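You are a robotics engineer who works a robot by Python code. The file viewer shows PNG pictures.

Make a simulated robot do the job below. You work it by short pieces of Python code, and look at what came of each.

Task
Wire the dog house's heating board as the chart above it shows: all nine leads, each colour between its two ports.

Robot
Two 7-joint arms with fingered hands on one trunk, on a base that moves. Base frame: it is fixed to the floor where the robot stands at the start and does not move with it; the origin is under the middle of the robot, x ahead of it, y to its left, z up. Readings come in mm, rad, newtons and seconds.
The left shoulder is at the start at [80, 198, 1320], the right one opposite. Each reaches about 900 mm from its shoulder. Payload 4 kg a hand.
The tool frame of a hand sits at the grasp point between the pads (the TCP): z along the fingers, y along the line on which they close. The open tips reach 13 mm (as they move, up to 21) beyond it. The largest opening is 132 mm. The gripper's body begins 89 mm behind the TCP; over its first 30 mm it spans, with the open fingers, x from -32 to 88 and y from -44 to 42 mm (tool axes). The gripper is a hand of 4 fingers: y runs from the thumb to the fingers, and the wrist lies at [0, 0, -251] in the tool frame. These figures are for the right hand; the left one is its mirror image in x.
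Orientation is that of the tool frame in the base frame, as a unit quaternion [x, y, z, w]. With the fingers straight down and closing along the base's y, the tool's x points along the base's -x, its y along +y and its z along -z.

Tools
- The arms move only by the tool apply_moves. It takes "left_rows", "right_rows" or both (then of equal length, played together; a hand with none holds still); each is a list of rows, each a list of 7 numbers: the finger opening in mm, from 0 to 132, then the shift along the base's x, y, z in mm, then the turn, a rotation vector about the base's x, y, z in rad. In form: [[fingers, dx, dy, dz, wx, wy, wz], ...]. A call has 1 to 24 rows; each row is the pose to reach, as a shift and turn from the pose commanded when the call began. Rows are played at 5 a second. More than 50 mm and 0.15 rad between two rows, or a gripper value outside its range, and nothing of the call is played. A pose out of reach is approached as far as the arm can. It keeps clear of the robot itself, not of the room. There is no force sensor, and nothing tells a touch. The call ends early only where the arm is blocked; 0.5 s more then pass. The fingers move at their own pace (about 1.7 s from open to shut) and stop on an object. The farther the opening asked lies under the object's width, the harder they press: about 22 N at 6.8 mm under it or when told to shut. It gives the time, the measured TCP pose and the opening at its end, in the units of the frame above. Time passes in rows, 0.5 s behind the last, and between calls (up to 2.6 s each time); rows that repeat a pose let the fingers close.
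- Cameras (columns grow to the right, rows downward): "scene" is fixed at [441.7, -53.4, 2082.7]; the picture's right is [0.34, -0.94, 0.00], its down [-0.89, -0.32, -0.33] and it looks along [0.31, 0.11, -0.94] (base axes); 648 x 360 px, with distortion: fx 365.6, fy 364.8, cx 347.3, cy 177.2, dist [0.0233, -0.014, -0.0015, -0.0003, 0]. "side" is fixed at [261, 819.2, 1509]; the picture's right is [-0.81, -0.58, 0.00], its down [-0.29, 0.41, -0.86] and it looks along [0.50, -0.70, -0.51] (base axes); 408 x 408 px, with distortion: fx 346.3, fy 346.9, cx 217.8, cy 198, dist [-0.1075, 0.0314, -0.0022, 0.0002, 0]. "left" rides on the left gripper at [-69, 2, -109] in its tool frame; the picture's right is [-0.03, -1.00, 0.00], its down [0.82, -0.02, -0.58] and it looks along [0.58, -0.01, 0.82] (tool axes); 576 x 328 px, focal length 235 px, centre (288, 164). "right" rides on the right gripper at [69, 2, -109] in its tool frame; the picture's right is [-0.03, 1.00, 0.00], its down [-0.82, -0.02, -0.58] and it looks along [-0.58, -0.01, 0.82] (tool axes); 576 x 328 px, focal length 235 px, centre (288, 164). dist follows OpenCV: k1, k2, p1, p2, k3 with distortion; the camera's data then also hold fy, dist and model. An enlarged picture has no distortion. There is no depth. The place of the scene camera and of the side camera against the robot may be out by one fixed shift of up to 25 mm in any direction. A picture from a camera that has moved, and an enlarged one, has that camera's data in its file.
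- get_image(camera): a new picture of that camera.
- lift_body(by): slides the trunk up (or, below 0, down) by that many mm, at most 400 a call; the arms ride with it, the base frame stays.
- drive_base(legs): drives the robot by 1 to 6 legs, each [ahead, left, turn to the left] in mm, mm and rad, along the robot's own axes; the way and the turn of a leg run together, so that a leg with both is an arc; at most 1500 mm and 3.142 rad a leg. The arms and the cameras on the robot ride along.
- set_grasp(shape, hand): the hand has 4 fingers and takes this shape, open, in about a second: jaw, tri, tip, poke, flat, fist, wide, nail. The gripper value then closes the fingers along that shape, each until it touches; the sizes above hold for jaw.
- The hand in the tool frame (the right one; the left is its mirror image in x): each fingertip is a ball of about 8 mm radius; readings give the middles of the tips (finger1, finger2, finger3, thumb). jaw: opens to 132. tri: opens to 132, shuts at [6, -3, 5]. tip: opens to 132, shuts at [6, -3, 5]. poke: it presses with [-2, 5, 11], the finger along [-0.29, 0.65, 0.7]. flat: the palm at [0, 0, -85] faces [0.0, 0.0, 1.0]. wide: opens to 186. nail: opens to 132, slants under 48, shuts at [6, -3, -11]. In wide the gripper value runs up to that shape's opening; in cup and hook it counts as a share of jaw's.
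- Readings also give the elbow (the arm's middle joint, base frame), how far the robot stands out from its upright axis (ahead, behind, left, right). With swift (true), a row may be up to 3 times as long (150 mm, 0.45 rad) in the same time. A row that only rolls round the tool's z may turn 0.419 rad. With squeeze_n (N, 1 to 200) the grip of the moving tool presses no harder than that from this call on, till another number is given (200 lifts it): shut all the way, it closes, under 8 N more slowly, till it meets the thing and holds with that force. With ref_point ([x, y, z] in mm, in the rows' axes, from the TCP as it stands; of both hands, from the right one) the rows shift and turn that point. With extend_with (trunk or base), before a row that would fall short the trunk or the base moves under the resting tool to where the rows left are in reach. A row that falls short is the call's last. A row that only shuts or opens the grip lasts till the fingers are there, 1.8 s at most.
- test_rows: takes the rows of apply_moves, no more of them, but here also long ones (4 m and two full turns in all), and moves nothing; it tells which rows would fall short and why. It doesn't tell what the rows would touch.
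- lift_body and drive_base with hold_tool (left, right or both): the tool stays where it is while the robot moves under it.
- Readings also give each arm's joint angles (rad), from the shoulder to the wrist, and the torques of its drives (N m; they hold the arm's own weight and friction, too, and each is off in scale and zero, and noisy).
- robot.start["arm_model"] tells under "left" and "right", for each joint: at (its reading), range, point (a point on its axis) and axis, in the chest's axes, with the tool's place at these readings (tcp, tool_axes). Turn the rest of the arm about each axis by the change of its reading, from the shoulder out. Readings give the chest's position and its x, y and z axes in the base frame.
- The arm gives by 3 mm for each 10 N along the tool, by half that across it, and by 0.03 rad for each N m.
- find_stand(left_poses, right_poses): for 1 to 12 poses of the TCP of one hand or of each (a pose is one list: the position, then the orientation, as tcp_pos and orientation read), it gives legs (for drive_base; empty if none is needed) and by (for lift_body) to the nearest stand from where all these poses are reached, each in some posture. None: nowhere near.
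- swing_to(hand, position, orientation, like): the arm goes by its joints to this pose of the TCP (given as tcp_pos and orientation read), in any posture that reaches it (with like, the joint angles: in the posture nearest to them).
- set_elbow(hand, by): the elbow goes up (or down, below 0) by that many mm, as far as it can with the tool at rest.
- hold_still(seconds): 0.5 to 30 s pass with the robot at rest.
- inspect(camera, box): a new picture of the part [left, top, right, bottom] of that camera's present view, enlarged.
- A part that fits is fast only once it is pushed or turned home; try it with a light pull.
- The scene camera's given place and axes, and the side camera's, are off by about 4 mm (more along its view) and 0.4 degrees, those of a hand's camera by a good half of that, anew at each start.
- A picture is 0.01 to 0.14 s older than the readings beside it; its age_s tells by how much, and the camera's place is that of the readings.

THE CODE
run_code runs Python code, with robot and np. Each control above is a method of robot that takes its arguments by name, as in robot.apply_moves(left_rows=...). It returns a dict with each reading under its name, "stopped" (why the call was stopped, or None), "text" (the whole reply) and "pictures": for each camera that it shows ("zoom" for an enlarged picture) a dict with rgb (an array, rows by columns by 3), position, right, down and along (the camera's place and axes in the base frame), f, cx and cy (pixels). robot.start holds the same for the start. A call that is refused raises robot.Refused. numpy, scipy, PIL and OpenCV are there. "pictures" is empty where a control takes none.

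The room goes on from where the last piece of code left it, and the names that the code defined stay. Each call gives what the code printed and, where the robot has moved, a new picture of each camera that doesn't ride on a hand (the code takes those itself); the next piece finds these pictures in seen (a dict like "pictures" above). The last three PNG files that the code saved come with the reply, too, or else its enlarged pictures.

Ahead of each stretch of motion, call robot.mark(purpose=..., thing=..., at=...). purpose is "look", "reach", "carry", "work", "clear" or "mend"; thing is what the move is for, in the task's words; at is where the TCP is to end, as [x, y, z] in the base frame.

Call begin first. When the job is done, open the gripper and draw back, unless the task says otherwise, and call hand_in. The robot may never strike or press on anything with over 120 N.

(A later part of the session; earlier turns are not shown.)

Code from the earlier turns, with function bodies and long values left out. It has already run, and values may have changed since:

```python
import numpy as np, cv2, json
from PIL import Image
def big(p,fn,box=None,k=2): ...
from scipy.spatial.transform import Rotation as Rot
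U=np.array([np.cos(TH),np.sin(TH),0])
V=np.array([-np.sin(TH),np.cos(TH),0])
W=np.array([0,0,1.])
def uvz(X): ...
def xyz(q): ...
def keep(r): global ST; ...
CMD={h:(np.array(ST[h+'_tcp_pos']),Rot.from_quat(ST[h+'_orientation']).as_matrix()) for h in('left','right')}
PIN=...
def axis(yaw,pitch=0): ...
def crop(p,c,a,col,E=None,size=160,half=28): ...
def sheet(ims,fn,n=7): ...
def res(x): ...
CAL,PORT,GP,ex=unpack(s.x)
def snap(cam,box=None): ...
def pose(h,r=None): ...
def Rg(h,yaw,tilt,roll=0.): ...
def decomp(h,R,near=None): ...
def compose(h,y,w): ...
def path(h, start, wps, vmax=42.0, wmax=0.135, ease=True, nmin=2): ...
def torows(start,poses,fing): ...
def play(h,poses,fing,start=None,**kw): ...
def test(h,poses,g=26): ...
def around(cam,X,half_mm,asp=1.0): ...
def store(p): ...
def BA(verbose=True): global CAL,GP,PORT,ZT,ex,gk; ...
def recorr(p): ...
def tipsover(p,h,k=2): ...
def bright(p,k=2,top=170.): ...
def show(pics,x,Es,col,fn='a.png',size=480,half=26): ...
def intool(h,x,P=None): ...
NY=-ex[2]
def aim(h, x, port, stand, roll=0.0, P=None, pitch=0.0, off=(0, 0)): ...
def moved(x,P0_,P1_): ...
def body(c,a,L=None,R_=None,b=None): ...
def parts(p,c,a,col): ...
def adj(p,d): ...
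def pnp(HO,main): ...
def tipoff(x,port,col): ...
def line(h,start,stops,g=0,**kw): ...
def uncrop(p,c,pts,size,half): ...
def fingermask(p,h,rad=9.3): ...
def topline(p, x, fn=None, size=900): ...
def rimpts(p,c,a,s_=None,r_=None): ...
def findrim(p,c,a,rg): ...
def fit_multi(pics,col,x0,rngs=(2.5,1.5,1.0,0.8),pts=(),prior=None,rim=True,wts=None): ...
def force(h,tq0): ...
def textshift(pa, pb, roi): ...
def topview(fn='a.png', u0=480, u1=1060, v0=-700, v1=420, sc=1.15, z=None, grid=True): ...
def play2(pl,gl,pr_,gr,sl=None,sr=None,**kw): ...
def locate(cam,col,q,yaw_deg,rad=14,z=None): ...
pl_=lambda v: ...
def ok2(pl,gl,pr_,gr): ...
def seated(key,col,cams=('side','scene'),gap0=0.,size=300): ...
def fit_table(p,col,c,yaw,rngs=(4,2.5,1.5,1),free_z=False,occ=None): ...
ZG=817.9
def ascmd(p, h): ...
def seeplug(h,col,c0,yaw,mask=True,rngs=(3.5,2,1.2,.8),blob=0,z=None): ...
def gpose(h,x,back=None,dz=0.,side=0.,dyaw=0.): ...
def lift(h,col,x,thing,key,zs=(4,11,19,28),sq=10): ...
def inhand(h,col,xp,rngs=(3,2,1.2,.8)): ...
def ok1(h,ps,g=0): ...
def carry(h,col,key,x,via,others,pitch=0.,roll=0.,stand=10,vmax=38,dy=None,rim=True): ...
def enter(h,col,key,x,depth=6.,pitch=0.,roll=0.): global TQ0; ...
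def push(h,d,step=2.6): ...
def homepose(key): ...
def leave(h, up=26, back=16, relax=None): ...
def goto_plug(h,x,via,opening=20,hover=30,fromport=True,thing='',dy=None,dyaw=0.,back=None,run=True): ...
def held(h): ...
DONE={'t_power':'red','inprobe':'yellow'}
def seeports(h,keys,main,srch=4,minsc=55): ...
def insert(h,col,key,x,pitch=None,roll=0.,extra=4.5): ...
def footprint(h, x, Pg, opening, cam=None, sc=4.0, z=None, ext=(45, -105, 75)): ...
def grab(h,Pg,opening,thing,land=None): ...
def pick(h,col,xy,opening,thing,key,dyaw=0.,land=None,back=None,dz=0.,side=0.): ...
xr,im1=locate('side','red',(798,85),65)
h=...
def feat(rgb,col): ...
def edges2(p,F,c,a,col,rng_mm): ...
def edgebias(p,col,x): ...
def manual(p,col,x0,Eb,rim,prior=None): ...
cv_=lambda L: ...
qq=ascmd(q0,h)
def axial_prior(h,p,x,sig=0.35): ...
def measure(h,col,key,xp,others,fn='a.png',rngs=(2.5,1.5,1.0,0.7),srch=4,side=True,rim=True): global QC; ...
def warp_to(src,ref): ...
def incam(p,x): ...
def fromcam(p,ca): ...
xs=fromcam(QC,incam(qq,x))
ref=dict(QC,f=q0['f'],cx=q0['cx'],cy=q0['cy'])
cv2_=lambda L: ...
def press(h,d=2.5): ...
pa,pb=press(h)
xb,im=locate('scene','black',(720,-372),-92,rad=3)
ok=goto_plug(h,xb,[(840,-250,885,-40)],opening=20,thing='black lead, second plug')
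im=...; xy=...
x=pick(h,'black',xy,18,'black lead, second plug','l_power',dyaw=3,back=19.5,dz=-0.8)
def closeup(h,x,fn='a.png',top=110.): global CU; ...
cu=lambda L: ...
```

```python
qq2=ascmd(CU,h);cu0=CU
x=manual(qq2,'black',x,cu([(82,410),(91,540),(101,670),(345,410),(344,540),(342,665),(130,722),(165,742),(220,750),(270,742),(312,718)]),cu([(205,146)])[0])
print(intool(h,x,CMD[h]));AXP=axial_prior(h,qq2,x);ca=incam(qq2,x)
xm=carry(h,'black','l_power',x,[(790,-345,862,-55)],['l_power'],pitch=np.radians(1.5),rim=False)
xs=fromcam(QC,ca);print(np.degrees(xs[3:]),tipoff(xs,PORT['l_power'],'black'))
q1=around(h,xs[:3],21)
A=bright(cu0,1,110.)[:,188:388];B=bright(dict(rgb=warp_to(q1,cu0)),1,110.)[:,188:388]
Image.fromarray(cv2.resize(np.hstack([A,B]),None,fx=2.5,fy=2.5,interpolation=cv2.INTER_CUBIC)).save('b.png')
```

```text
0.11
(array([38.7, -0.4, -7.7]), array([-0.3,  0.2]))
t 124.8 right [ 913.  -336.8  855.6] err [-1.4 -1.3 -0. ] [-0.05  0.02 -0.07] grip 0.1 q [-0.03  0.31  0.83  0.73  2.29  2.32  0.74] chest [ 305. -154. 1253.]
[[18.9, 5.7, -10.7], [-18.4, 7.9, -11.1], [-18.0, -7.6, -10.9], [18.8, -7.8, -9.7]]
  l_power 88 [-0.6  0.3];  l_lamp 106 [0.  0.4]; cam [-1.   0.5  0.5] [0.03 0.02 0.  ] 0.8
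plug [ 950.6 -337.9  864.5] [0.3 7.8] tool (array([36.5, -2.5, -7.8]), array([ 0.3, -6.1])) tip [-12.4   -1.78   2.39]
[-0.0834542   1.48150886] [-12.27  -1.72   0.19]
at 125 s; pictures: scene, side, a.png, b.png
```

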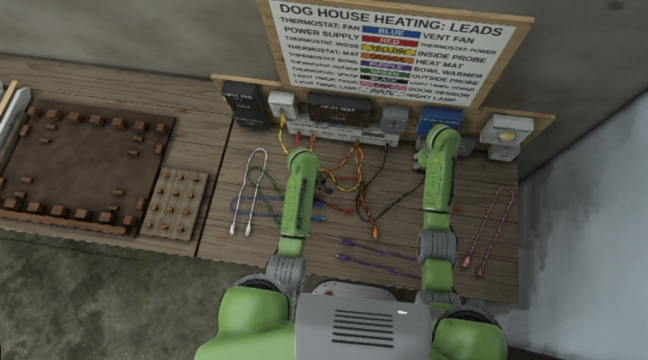

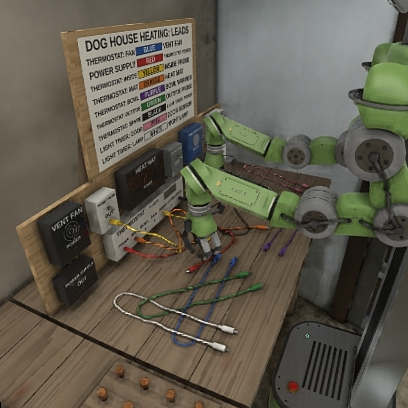

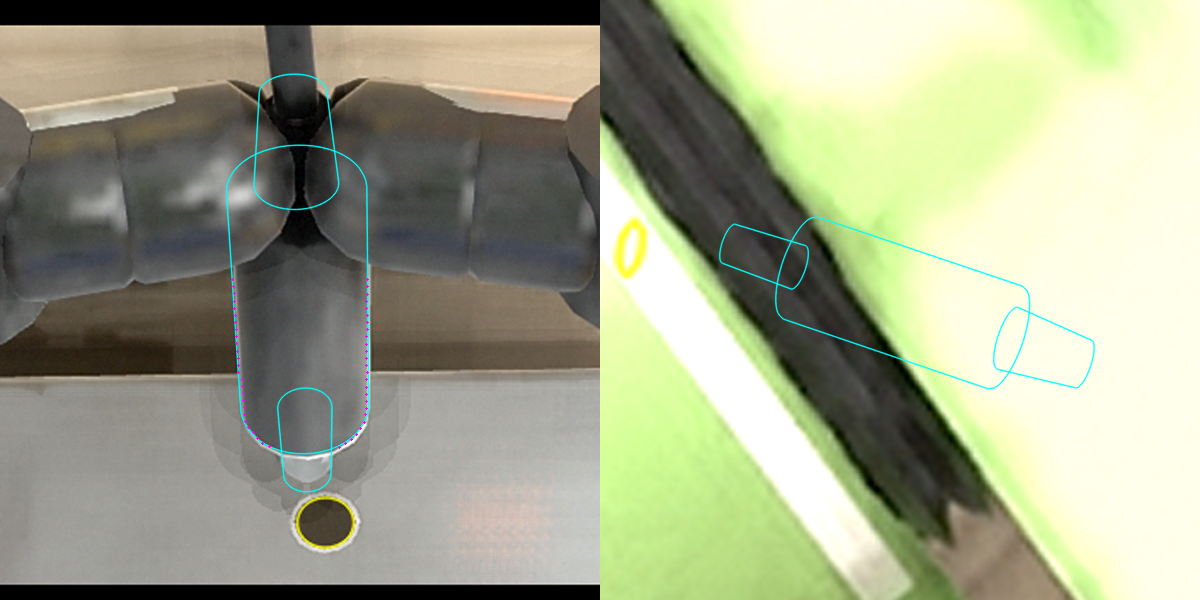

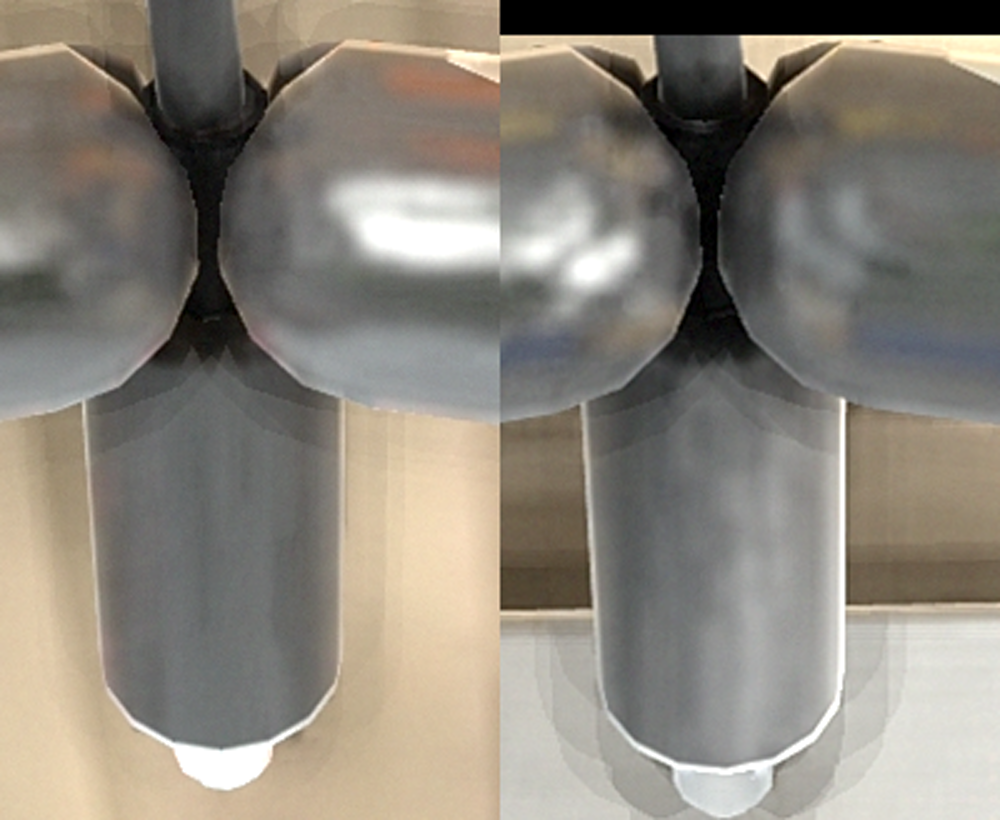

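```python
ref=dict(QC,f=cu0['f'],cx=cu0['cx'],cy=cu0['cy']);cuB=lambda L:cu(np.array(L,float)-[500,0])
xm=manual(ref,'black',xs,cuB([(581,410),(589,540),(600,690),(846,410),(845,540),(843,690),(630,744),(665,764),(720,774),(770,764),(812,739)]),cuB([(705,138)])[0],prior=AXP(QC))
print(np.degrees(xm[3:]),intool(h,xm,CMD[h]),tipoff(xm,PORT['l_power'],'black'))
def insert(h,col,key,x,pitch=None,roll=0.,extra=5.5):
    lp=PIN[col][0]
    if pitch is None: pitch=np.radians(np.clip(1.5-intool(h,x,CMD[h])[1][1],0,3))
    d1=6. if lp>12 else 3.
    xp=enter(h,col,key,x,d1,pitch=pitch,roll=roll);F=force(h,TQ0)
    if F[0]>4.2:
        print('resistance at entry');measure(h,col,key,xp,[]);return False
    F=push(h,lp-d1+extra)
    q=around(h,PORT[key]-U*16,30);q2=around('side',PORT[key]-U*16,25);x0=homepose(key);x0[:3]+=U*0.5
    sheet([crop(dict(p_,rgb=bright(p_,1,160.)),x0[:3],axis(NY),col,None,500,34) for p_ in(q,q2)],'a.png');return True
insert(h,'black','l_power',xm)
topview('b.png')
```

```text
0.06
[-0.09301223  4.47834509] (array([36.4, -2.3, -9.1]), array([-0.1, -2.7])) [-12.36  -1.72   2.28]
t 126.1 right [ 927.8 -333.7  854.8] err [-1.7 -0.1 -0.2] [-0.23  0.17  0.12] grip 0.1 q [-0.04  0.42  0.74  0.66  2.3   2.29  0.77] chest [ 307. -153. 1253.]
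[[18.9, 5.7, -10.7], [-18.4, 7.9, -11.1], [-17.8, -9.1, -11.2], [18.8, -7.8, -9.7]] force [ 3.4  0.2 -1.2]
STOP None 9.470465314238492
t: 127.4
left_tcp_pos: [752.0, 206.9, 853.4]
left_orientation: [0.785, 0.619, -0.003, 0.003]
left_grip_width: 19.2
left_shape: nail
left_fingertips: [[-18.3, 17.4, -11.1], [17.8, 18.1, -11.2], [18.0, -18.0, -11.1], [-19.4, -18.5, -11.0]]
left_joint angles: [0.024, -0.494, 1.679, 0.599, 0.81, -2.241, 0.344]
left_joint torques: [-1.43, 8.38, 12.76, 6.32, -0.2, 0.03, -0.1]
left_elbow: [454.9, 142.2, 1077.0]
right_tcp_pos: [980.5, -138.2, 854.1]
right_orientation: [-0.1, 0.995, -0.001, 0.001]
right_grip_width: 0.1
right_shape: nail
right_fingertips: [[18.9, 5.7, -10.7], [-18.4, 7.9, -11.1], [-18.2, -8.4, -11.3], [18.8, -7.8, -9.7]]
right_joint angles: [-0.033, 0.478, 0.684, 0.635, 2.327, 2.258, 0.791]
right_joint torques: [0.12, 20.77, 19.6, 9.72, -0.3, -2.95, 0.01]
right_elbow: [686.1, -205.8, 1070.7]
right joints allow a turn about the tool's z of: [2.269, -3.84]
trunk travel left (down, up): [-663.0, 177.0]
robot x, y, heading: [326.3, -85.6, 0.201]
stands out: [691.0, 275.0, 275.0, 275.0]
chest position: [326.9, -89.2, 1253.5]
chest axes: [[0.9798, 0.2001, 0.001], [-0.2001, 0.9798, -0.0001], [-0.001, -0.0001, 1.0]]
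[[18.9, 5.7, -10.7], [-18.4, 7.9, -11.1], [-18.2, -8.4, -11.3], [18.8, -7.8, -9.7]] force [19.6 -0.8 -0.4]
at 127 s; pictures: scene, side, a.png, b.png
```

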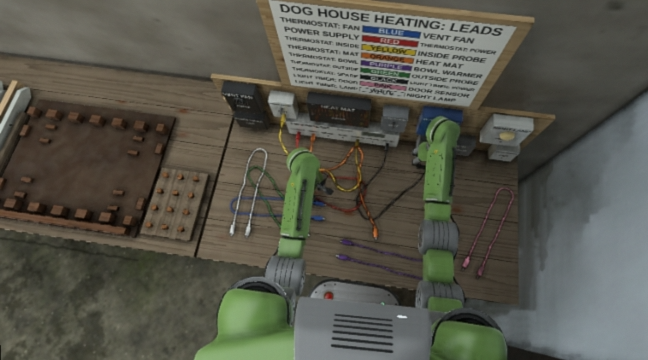

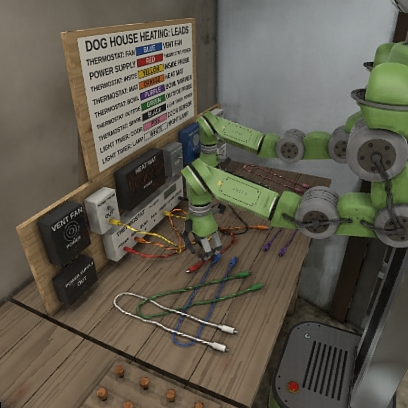

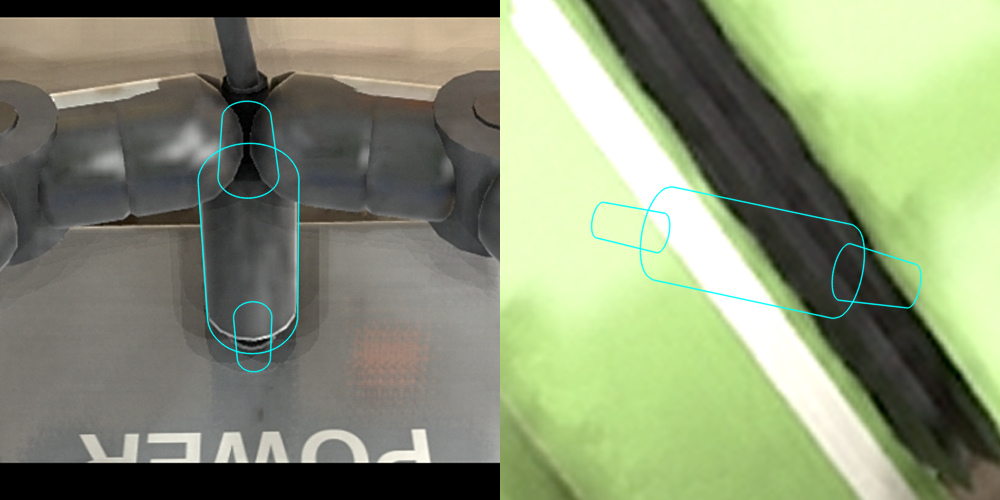

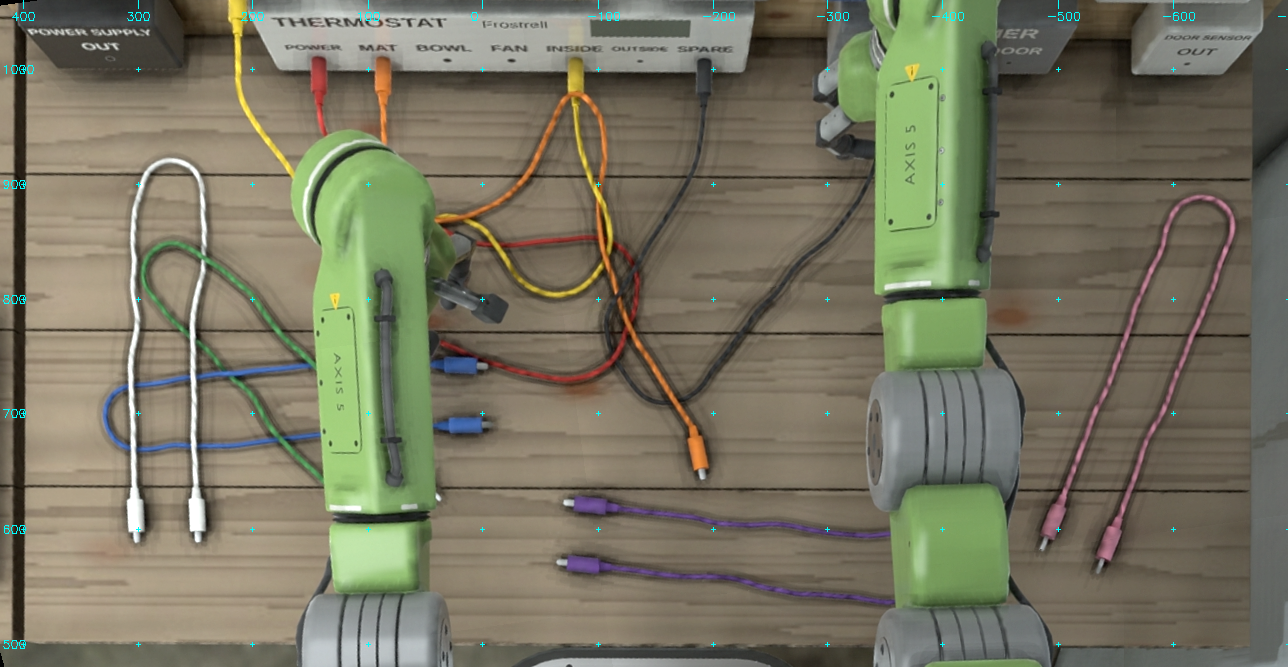

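```python
CMD[h]=(CMD[h][0]+axis(NY)*11.8,CMD[h][1]);print(uvz(pose(h)[0]-CMD[h][0]))
q1=around(h,PORT['l_power']-U*20,22)
B=bright(dict(rgb=warp_to(q1,cu0)),1,110.)[:,188:388]
Image.fromarray(cv2.resize(np.hstack([bright(cu0,1,110.)[:,188:388],B]),None,fx=2.5,fy=2.5,interpolation=cv2.INTER_CUBIC)).save('a.png')
Image.fromarray(bright(snap(h,[228,110,348,260]),2,120.)).save('b.png')
Image.fromarray(bright(around('side',PORT['l_power']+W*120-U*30,120))).save('c.png')
dcam,HO=seeports(h,[],'l_power')
```

```text
[-9.37115702 -0.99950674 -0.93387132]
 cam [0. 0. 0.] [0. 0. 0.] None
at 127 s; pictures: a.png, b.png, c.png
```

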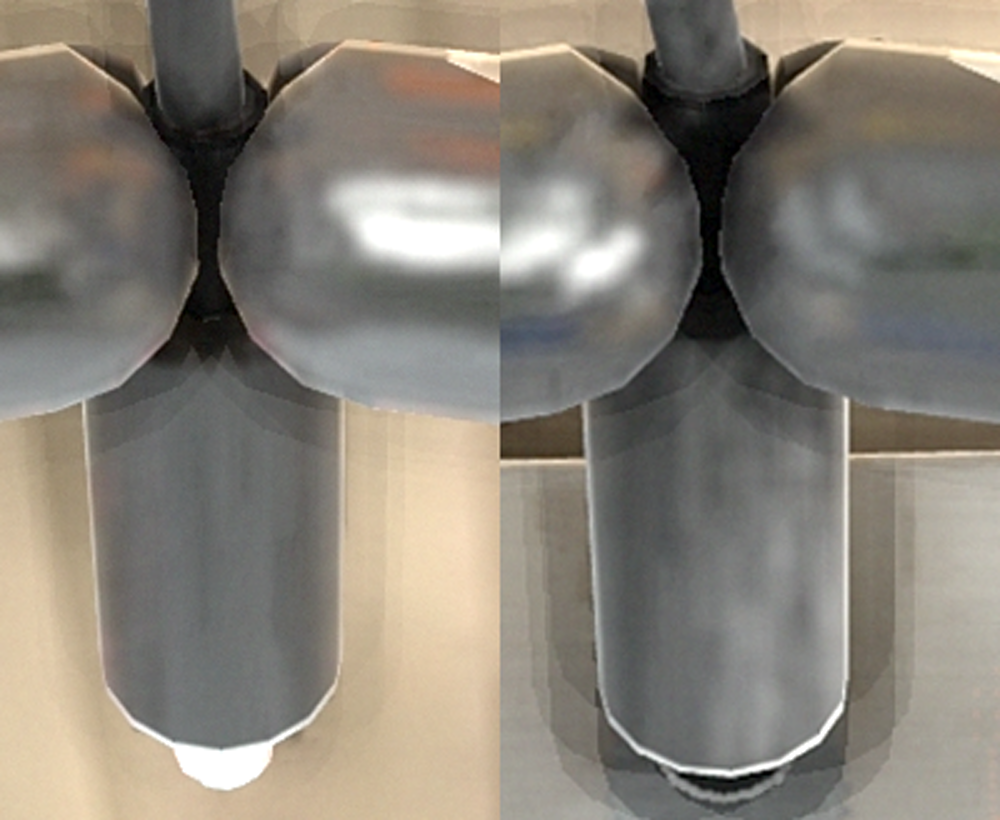

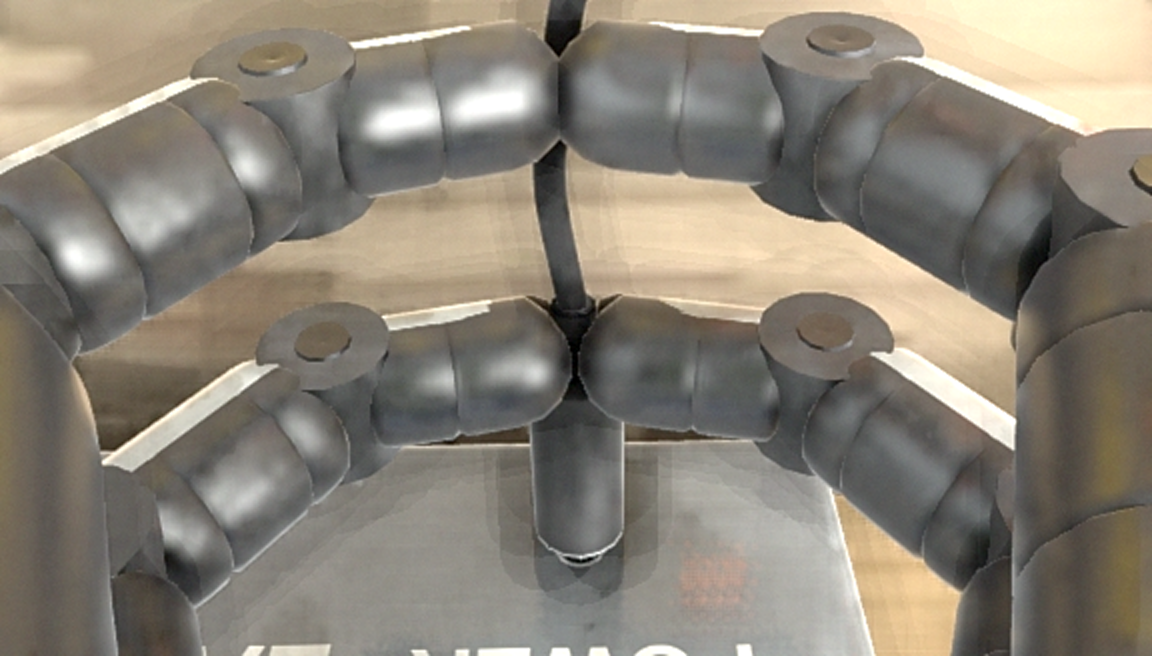

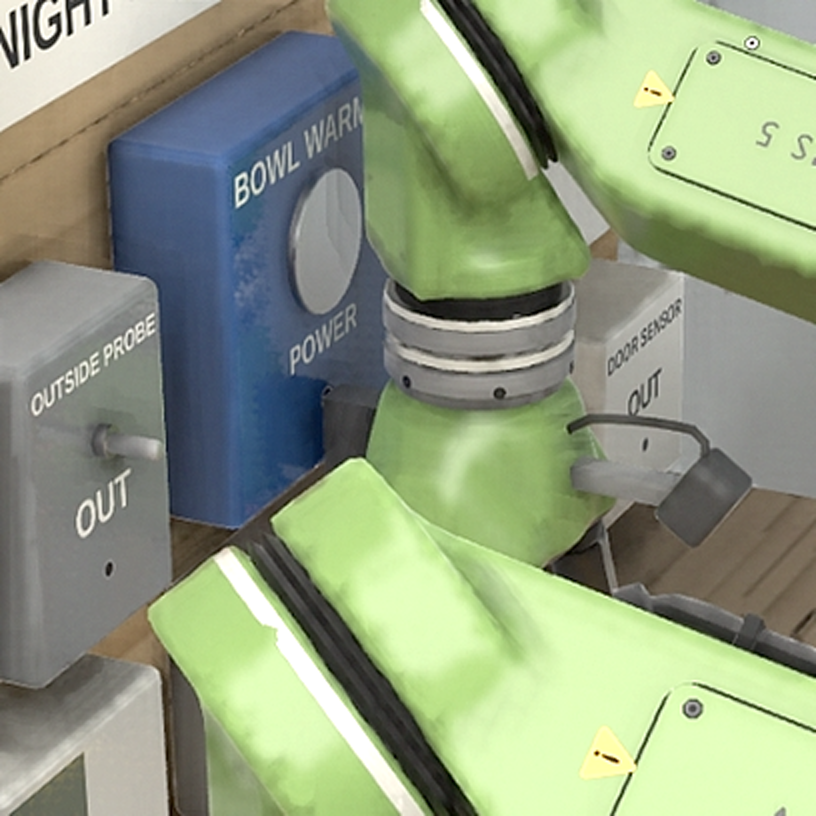

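```python
ref=dict(recorr(q1),f=cu0['f'],cx=cu0['cx'],cy=cu0['cy'])
xj=manual(ref,'black',homepose('l_power'),cuB([(583,410),(591,540),(601,690),(849,410),(849,540),(848,690),(635,748),(672,768),(728,777),(778,768),(820,742)]),cuB([(708,110)])[0])
print(np.degrees(xj[3:]),intool(h,xj),tipoff(xj,PORT['l_power'],'black'),uvz(xj[:3]-axis(xj[3],xj[4])*20-PORT['l_power']))
```

```text
0.05
[-0.05523675  5.80702142] (array([38.1, -1.2, -9.8]), array([ 0.2, -5.7])) [7.11 0.   1.  ] [-35.96591782   0.04643656  -3.38489512]
at 127 s; pictures: none, as the robot has not moved
```

```python
T0,R0=CMD[h];N_=axis(NY)
robot.mark(purpose='mend',thing='black plug, tilted in LIGHT TIMER: POWER',at=(T0+W*4-N_*4).tolist())
def play(h,poses,fing,start=None,tol=14,**kw):
    start=start or CMD[h]
    if np.isscalar(fing):fing=[fing]*len(poses)
    n=len(poses);k=int(np.ceil(n/24));cut=np.linspace(0,n,k+1).round().astype(int)
    for a,b in zip(cut[:-1],cut[1:]):
        r=keep(robot.apply_moves(**{h+'_rows':torows(start,poses[a:b],fing[a:b])},**kw));start=poses[b-1];CMD[h]=start
        T,R=pose(h);e=np.linalg.norm(T-start[0])
        if r['stopped'] or e>tol or 'short' in r['text']:
            print('STOP',r['stopped'],e);print(r['text']);return False
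    print('t',r['t'],h,uvz(T).round(1),'err',uvz(T-start[0]).round(1),np.round(np.degrees(uvz(Rot.from_matrix(R@start[1].T).as_rotvec())),1),'grip',r[h+'_grip_width'],'q',np.round(r[h+'_joint angles'],2),'chest',uvz(r['chest position']).round())
    return True
play(h,[(T0-N_*5+W*1,R0),(T0-N_*8+W*3.5,R0),(T0-N_*6+W*4.2,R0),(T0-N_*3.5+W*4.2,R0),(T0-N_*1+W*4.2,R0),(T0+N_*0.5+W*4.2,R0)],0);print(force(h,TQ0))
q1=around(h,PORT['l_power']-U*16,22)
B=bright(dict(rgb=warp_to(q1,cu0)),1,110.)[:,188:388]
Image.fromarray(cv2.resize(B,None,fx=2.5,fy=2.5,interpolation=cv2.INTER_CUBIC)).save('a.png')
Image.fromarray(bright(around('side',PORT['l_power']+W*120-U*30,70))).save('c.png')
```

```text
t 128.8 right [ 935.  -334.5  858.1] err [-6.8 -0.9 -1.1] [-0.1  0.3  0. ] grip 0.1 q [-0.04  0.49  0.69  0.63  2.32  2.27  0.78] chest [ 306. -154. 1254.]
[11.1  0.1  0.2]
at 129 s; pictures: scene, side, a.png, c.png
```

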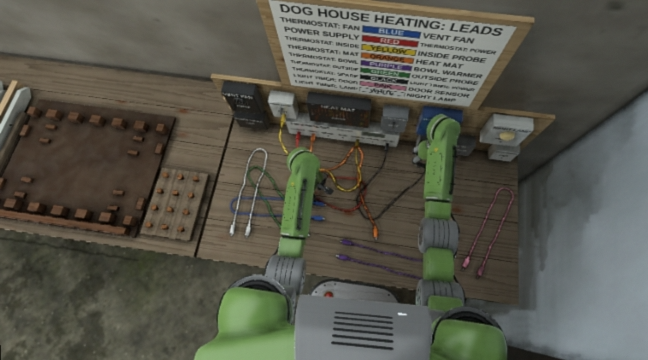

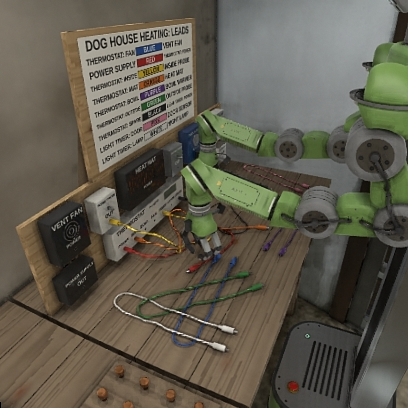

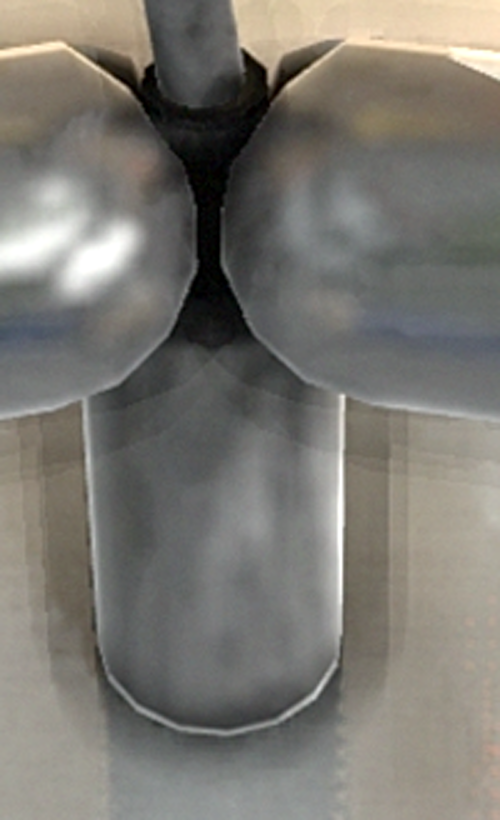

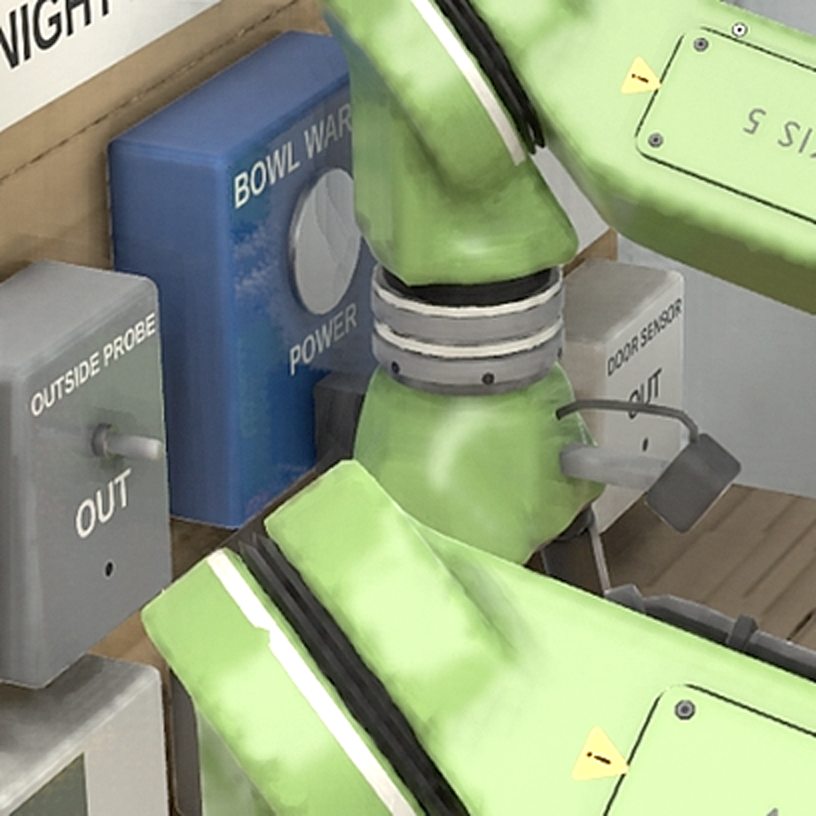

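```python
DONE['l_power']='black';AXP=None
xp1,im1=locate('scene','pink',(607,-494),158)
ok=goto_plug(h,xp1,[(860,-390,885,35),(740,-480,870,105)],opening=17,thing='pink lead, first plug')
if ok:
    xy,im=seeplug(h,'pink',xp1[:3],xp1[3]);sheet([im,cv2.resize(footprint(h,xy,gpose(h,xy),17),(420,420))],'a.png');sheet(seated('l_power','black',size=420),'b.png')
```

```text
scene pink [ 606.  -494.4  826.4] 158.1 rms 0.07 109
right hand would fall short: row 21 (row 21: the arm would meet the robot's body; short by 14.0 mm and 0.122 rad; another posture of the arm reaches the last pose; with extend_with the robot looks for a place from which the rows are in reach)
right fingertips at the last pose, as now bent (base frame): [[747.0, -377.0, 829.0], [712.0, -373.0, 830.0], [715.0, -356.0, 830.0], [751.0, -364.0, 829.0]]
at 129 s; pictures: scene, side, 589_zoom.png
```

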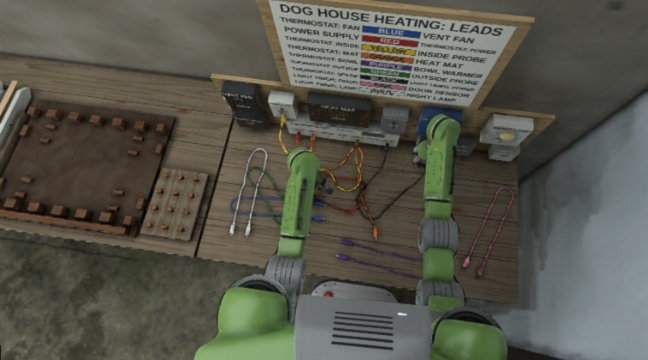

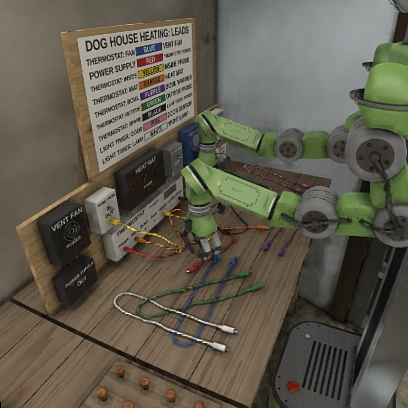

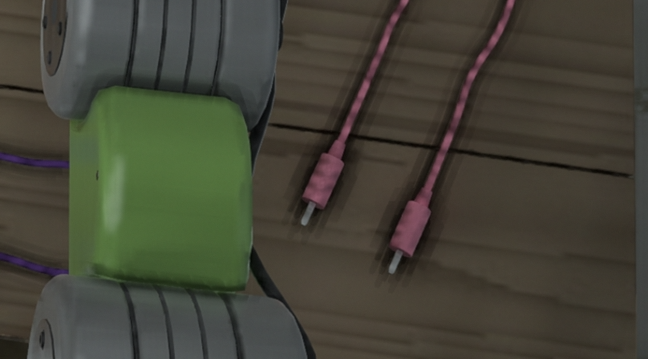

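```python
xp2,im1=locate('scene','pink',(588,-542),158)
for nm,xx in(('p1',xp1),('p2',xp2)):
  for up in(30,60,90):
    Pg=gpose(h,xx);pre,w0=leave(h)
    ps=pre+path(h,pre[-1],[w0,(xyz([860,-390,885-up/2]),Rg(h,np.radians(35),0)),(xyz([740,-480,870-up]),Rg(h,np.radians(105),0)),(Pg[0]+W*(30-up),Pg[1])])
    idx=np.unique(np.linspace(0,len(ps)-1,24).round().astype(int))
    r=robot.test_rows(right_rows=torows(CMD[h],[ps[i] for i in idx],17));print(nm,up,r['text'].split('\n')[0][:150])
```

```text
scene pink [ 586.5 -542.7  826.4] 158.1 rms 0.07 108
p1 30 right hand would fall short: row 23 (row 23: the arm would meet the robot's body; short by 6.0 mm and 0.052 rad; another posture of the arm reaches th
p1 60 every row is in reach
p1 90 every row is in reach
p2 30 right hand would fall short: row 23 (row 23: the arm would meet the robot's body; short by 8.0 mm and 0.052 rad; another posture of the arm reaches th
p2 60 every row is in reach
p2 90 every row is in reach
at 129 s; pictures: scene, side, 593_zoom.png
```

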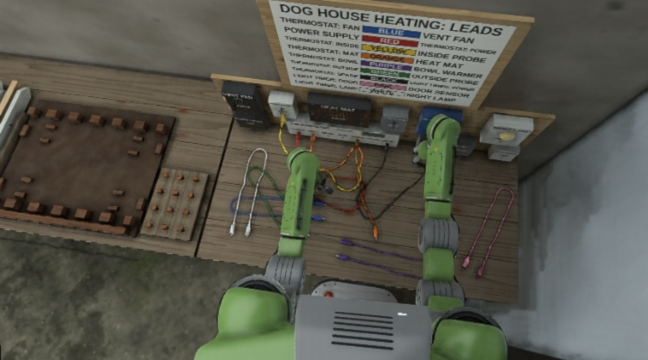

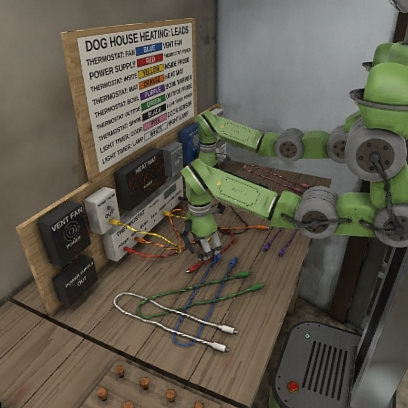

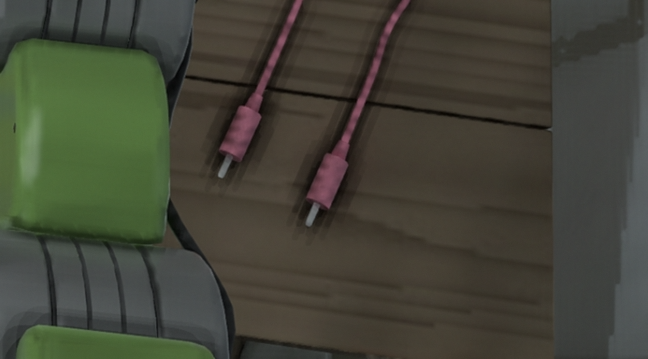

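```python
pre,w0=leave(h);ps=pre+path(h,pre[-1],[w0,(xyz([860,-390,885]),Rg(h,np.radians(35),0)),(xyz([765,-465,870]),Rg(h,np.radians(95),0))])
if ok1(h,ps,17):
    robot.mark(purpose='reach',thing='pink lead, first plug',at=gpose(h,xp1)[0].tolist())
    play(h,ps,18)
sheet(seated('l_power','black',size=420),'b.png')
h='left';xy,im=seeplug(h,'red',xr[:3],xr[3]);sheet([cv2.resize(im,(600,600)),footprint(h,xy,gpose(h,xy),20)],'a.png')
topview('c.png')
```

```text
t 133.4 right [ 765.4 -466.3  871.2] err [ 0.4 -1.3  1.2] [-0.2  0.   0. ] grip 17.5 q [ 0.29 -0.43  1.55  0.79  2.17  2.48 -1.34] chest [ 305. -155. 1247.]
l_power black [('side', np.float64(0.8), [-1.9, 2.0], 33), ('scene', np.float64(-1.0), [-0.4, -0.5], 78)]
left red [793.8  84.6 826.6] [72.5  0.1] res 0.29 49 tool (array([36.9, -1.7, 27.3]), array([-7.4, -0.1]))
at 133 s; pictures: scene, side, b.png, a.png, c.png
```

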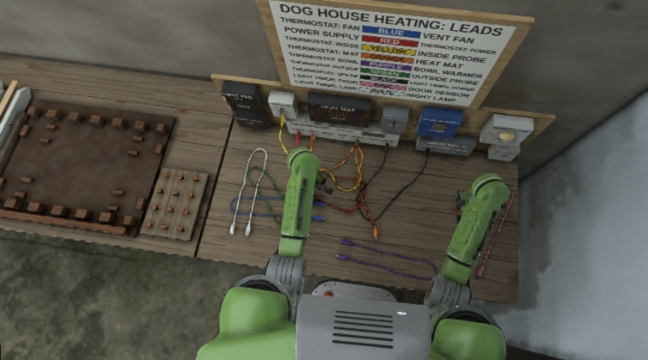

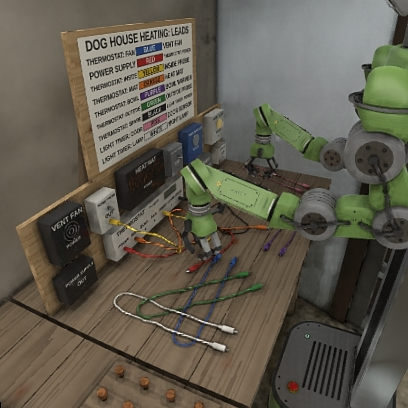

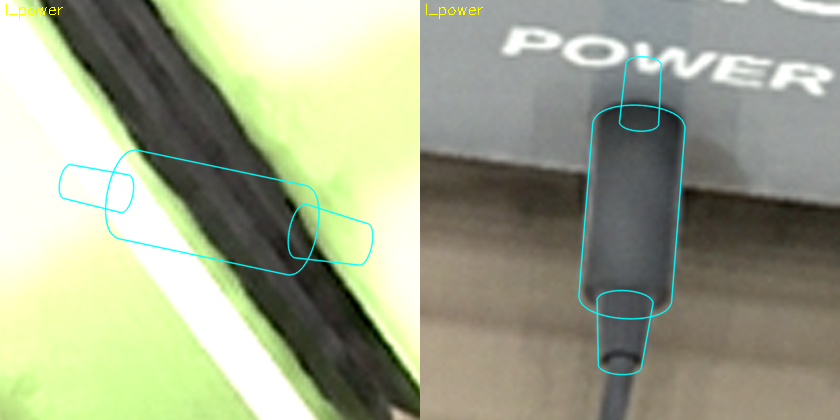

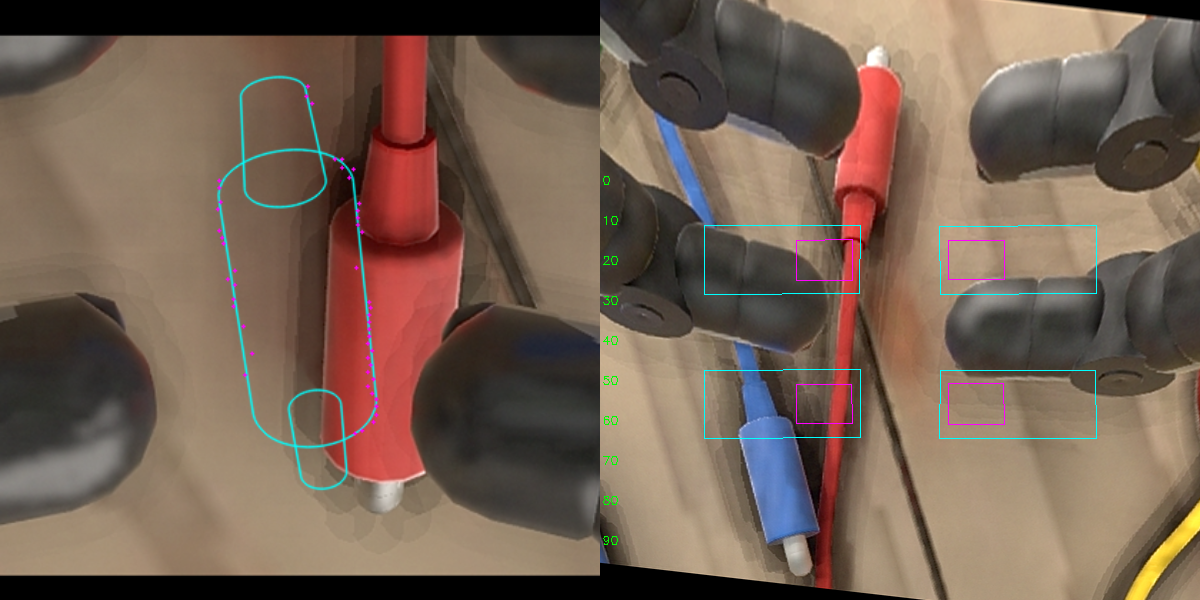

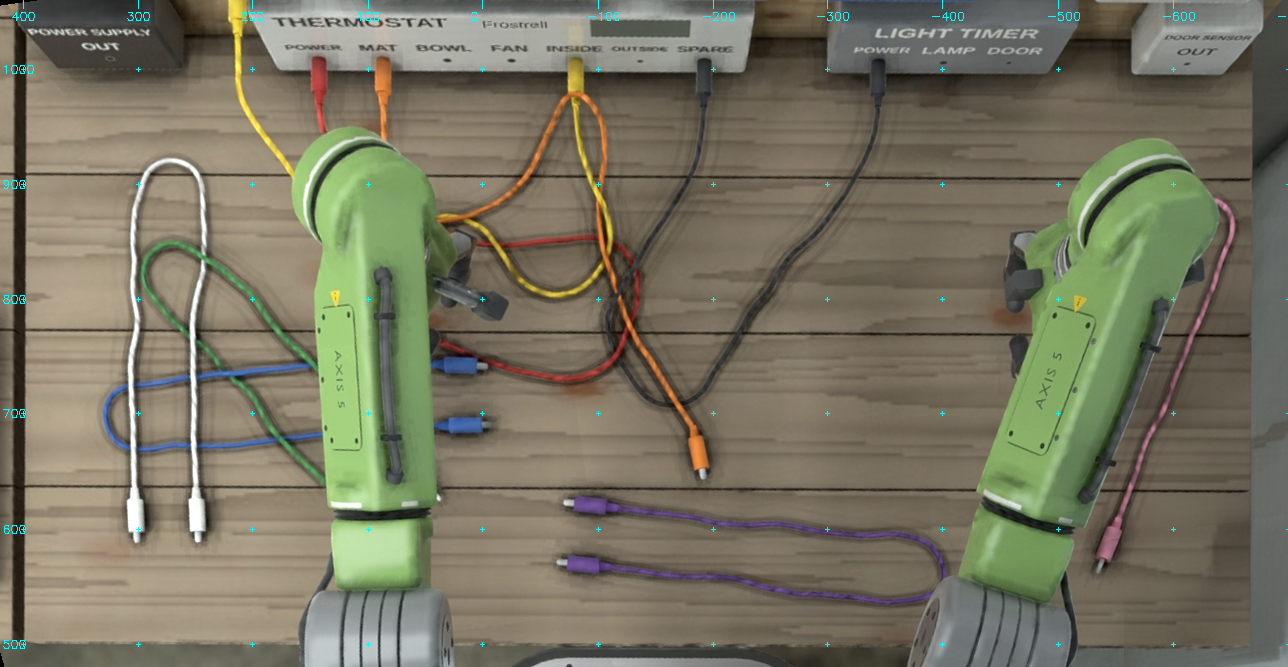

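```python
xy,im=seeplug(h,'red',xyz([797,95,826]),np.radians(66),blob=8)
sheet([cv2.resize(im,(600,600)),footprint(h,xy,gpose(h,xy,dyaw=np.radians(2)),15)],'a.png')
```

```text
left red [787.5  92.6 826.6] [64.9  0. ] res 0.12 67 tool (array([ 41.5, -10.7,  27.3]), array([ 0.2, -0. ]))
at 133 s; pictures: a.png
```

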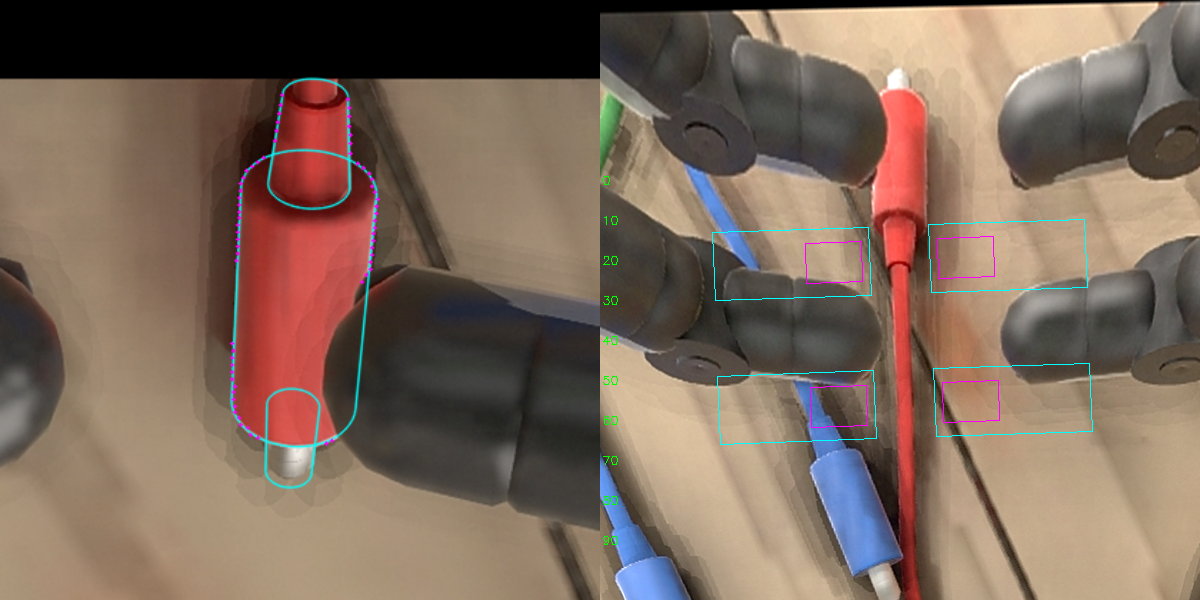

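```python
L=gpose(h,xy,back=-1);Pg=gpose(h,xy,side=-28);Pm=gpose(h,xy,back=6,side=-22)
robot.mark(purpose='reach',thing='red lead, second plug',at=Pg[0].tolist())
ps=path(h,CMD[h],[(L[0]+W*14,L[1]),L],vmax=14,wmax=0.08)+path(h,L,[Pm,Pg],vmax=9,ease=False)
play(h,ps,18)
c0=Pg[0]+Pg[1]@[38,0,0];x,im=seeplug(h,'red',c0,xy[3],blob=6,rngs=(5,3,1.5,.8));sheet([im],'a.png');big(snap(h),'b.png',k=1.6)
```

```text
t 135.8 left [795.8  44.5 817.1] err [-1.  -1.9 -0.8] [-0.4  0.3 -0. ] grip 17.8 q [ 0.01 -0.38  1.52  0.64  0.8  -2.24  0.35] chest [ 304. -155. 1233.]
left red [806.2  61.3 826.6] [51.2 -0. ] res 0.04 54 tool (array([17.5,  2.2, -8.7]), array([13.7,  0. ]))
at 136 s; pictures: scene, side, a.png, b.png
```

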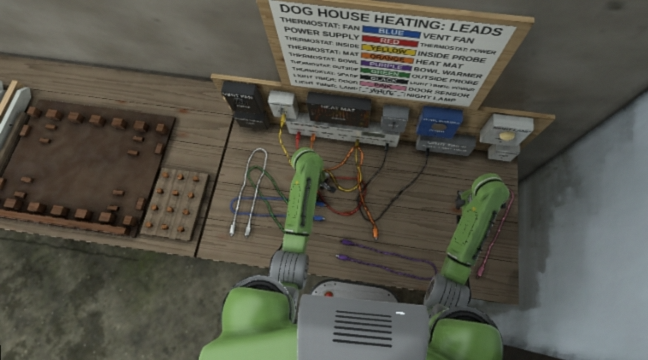

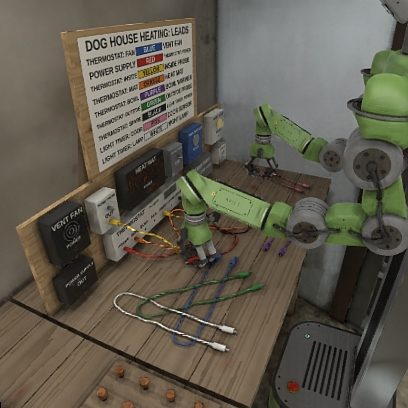

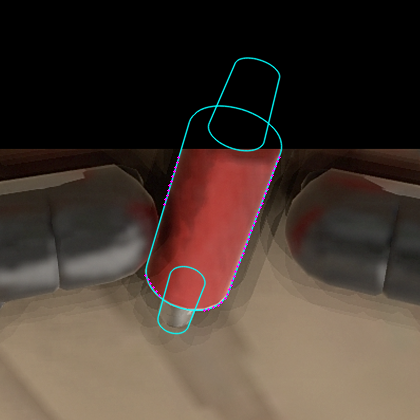

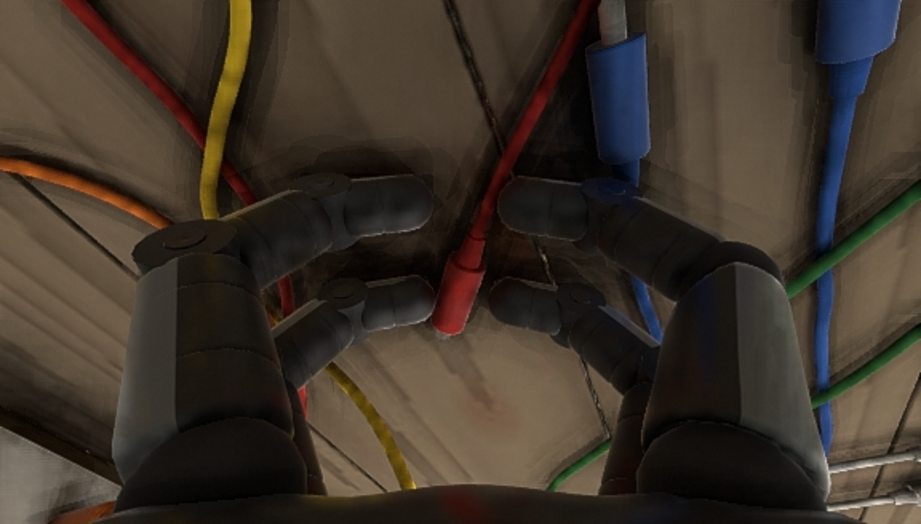

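```python
T0,R0=CMD[h];P1=(xyz([796,112,ZG+0.3]),Rg(h,np.radians(78),0))
robot.mark(purpose='mend',thing='red lead, second plug, too near the blue one',at=P1[0].tolist())
ps=path(h,CMD[h],[(T0+V*20+W*7,Rg(h,np.radians(69),0)),(P1[0]+W*7-V*14,P1[1]),P1],vmax=15,wmax=0.08)
play(h,[CMD[h]]*4+ps+[P1],[0]*(4+len(ps))+[22],squeeze_n=5)
c0=P1[0]+P1[1]@[18,0,0];xy,im=seeplug(h,'red',c0,np.radians(78),blob=8,rngs=(5,3,1.5,.8));sheet([im],'a.png');big(snap(h),'b.png',k=1.6)
```

```text
t 140.1 left [794.6 111.3 816.8] err [-1.4 -0.7 -1.4] [-0.3 -0.  -0.2] grip 22.2 q [ 0.17 -0.36  1.52  0.64  0.81 -2.25  0.43] chest [ 306. -154. 1229.]
left red [798.3 128.8 826.6] [72.3  0. ] res 0.12 102 tool (array([16.9, -1.2, -8.4]), array([ 5.7, -0. ]))
at 140 s; pictures: scene, side, a.png, b.png
```

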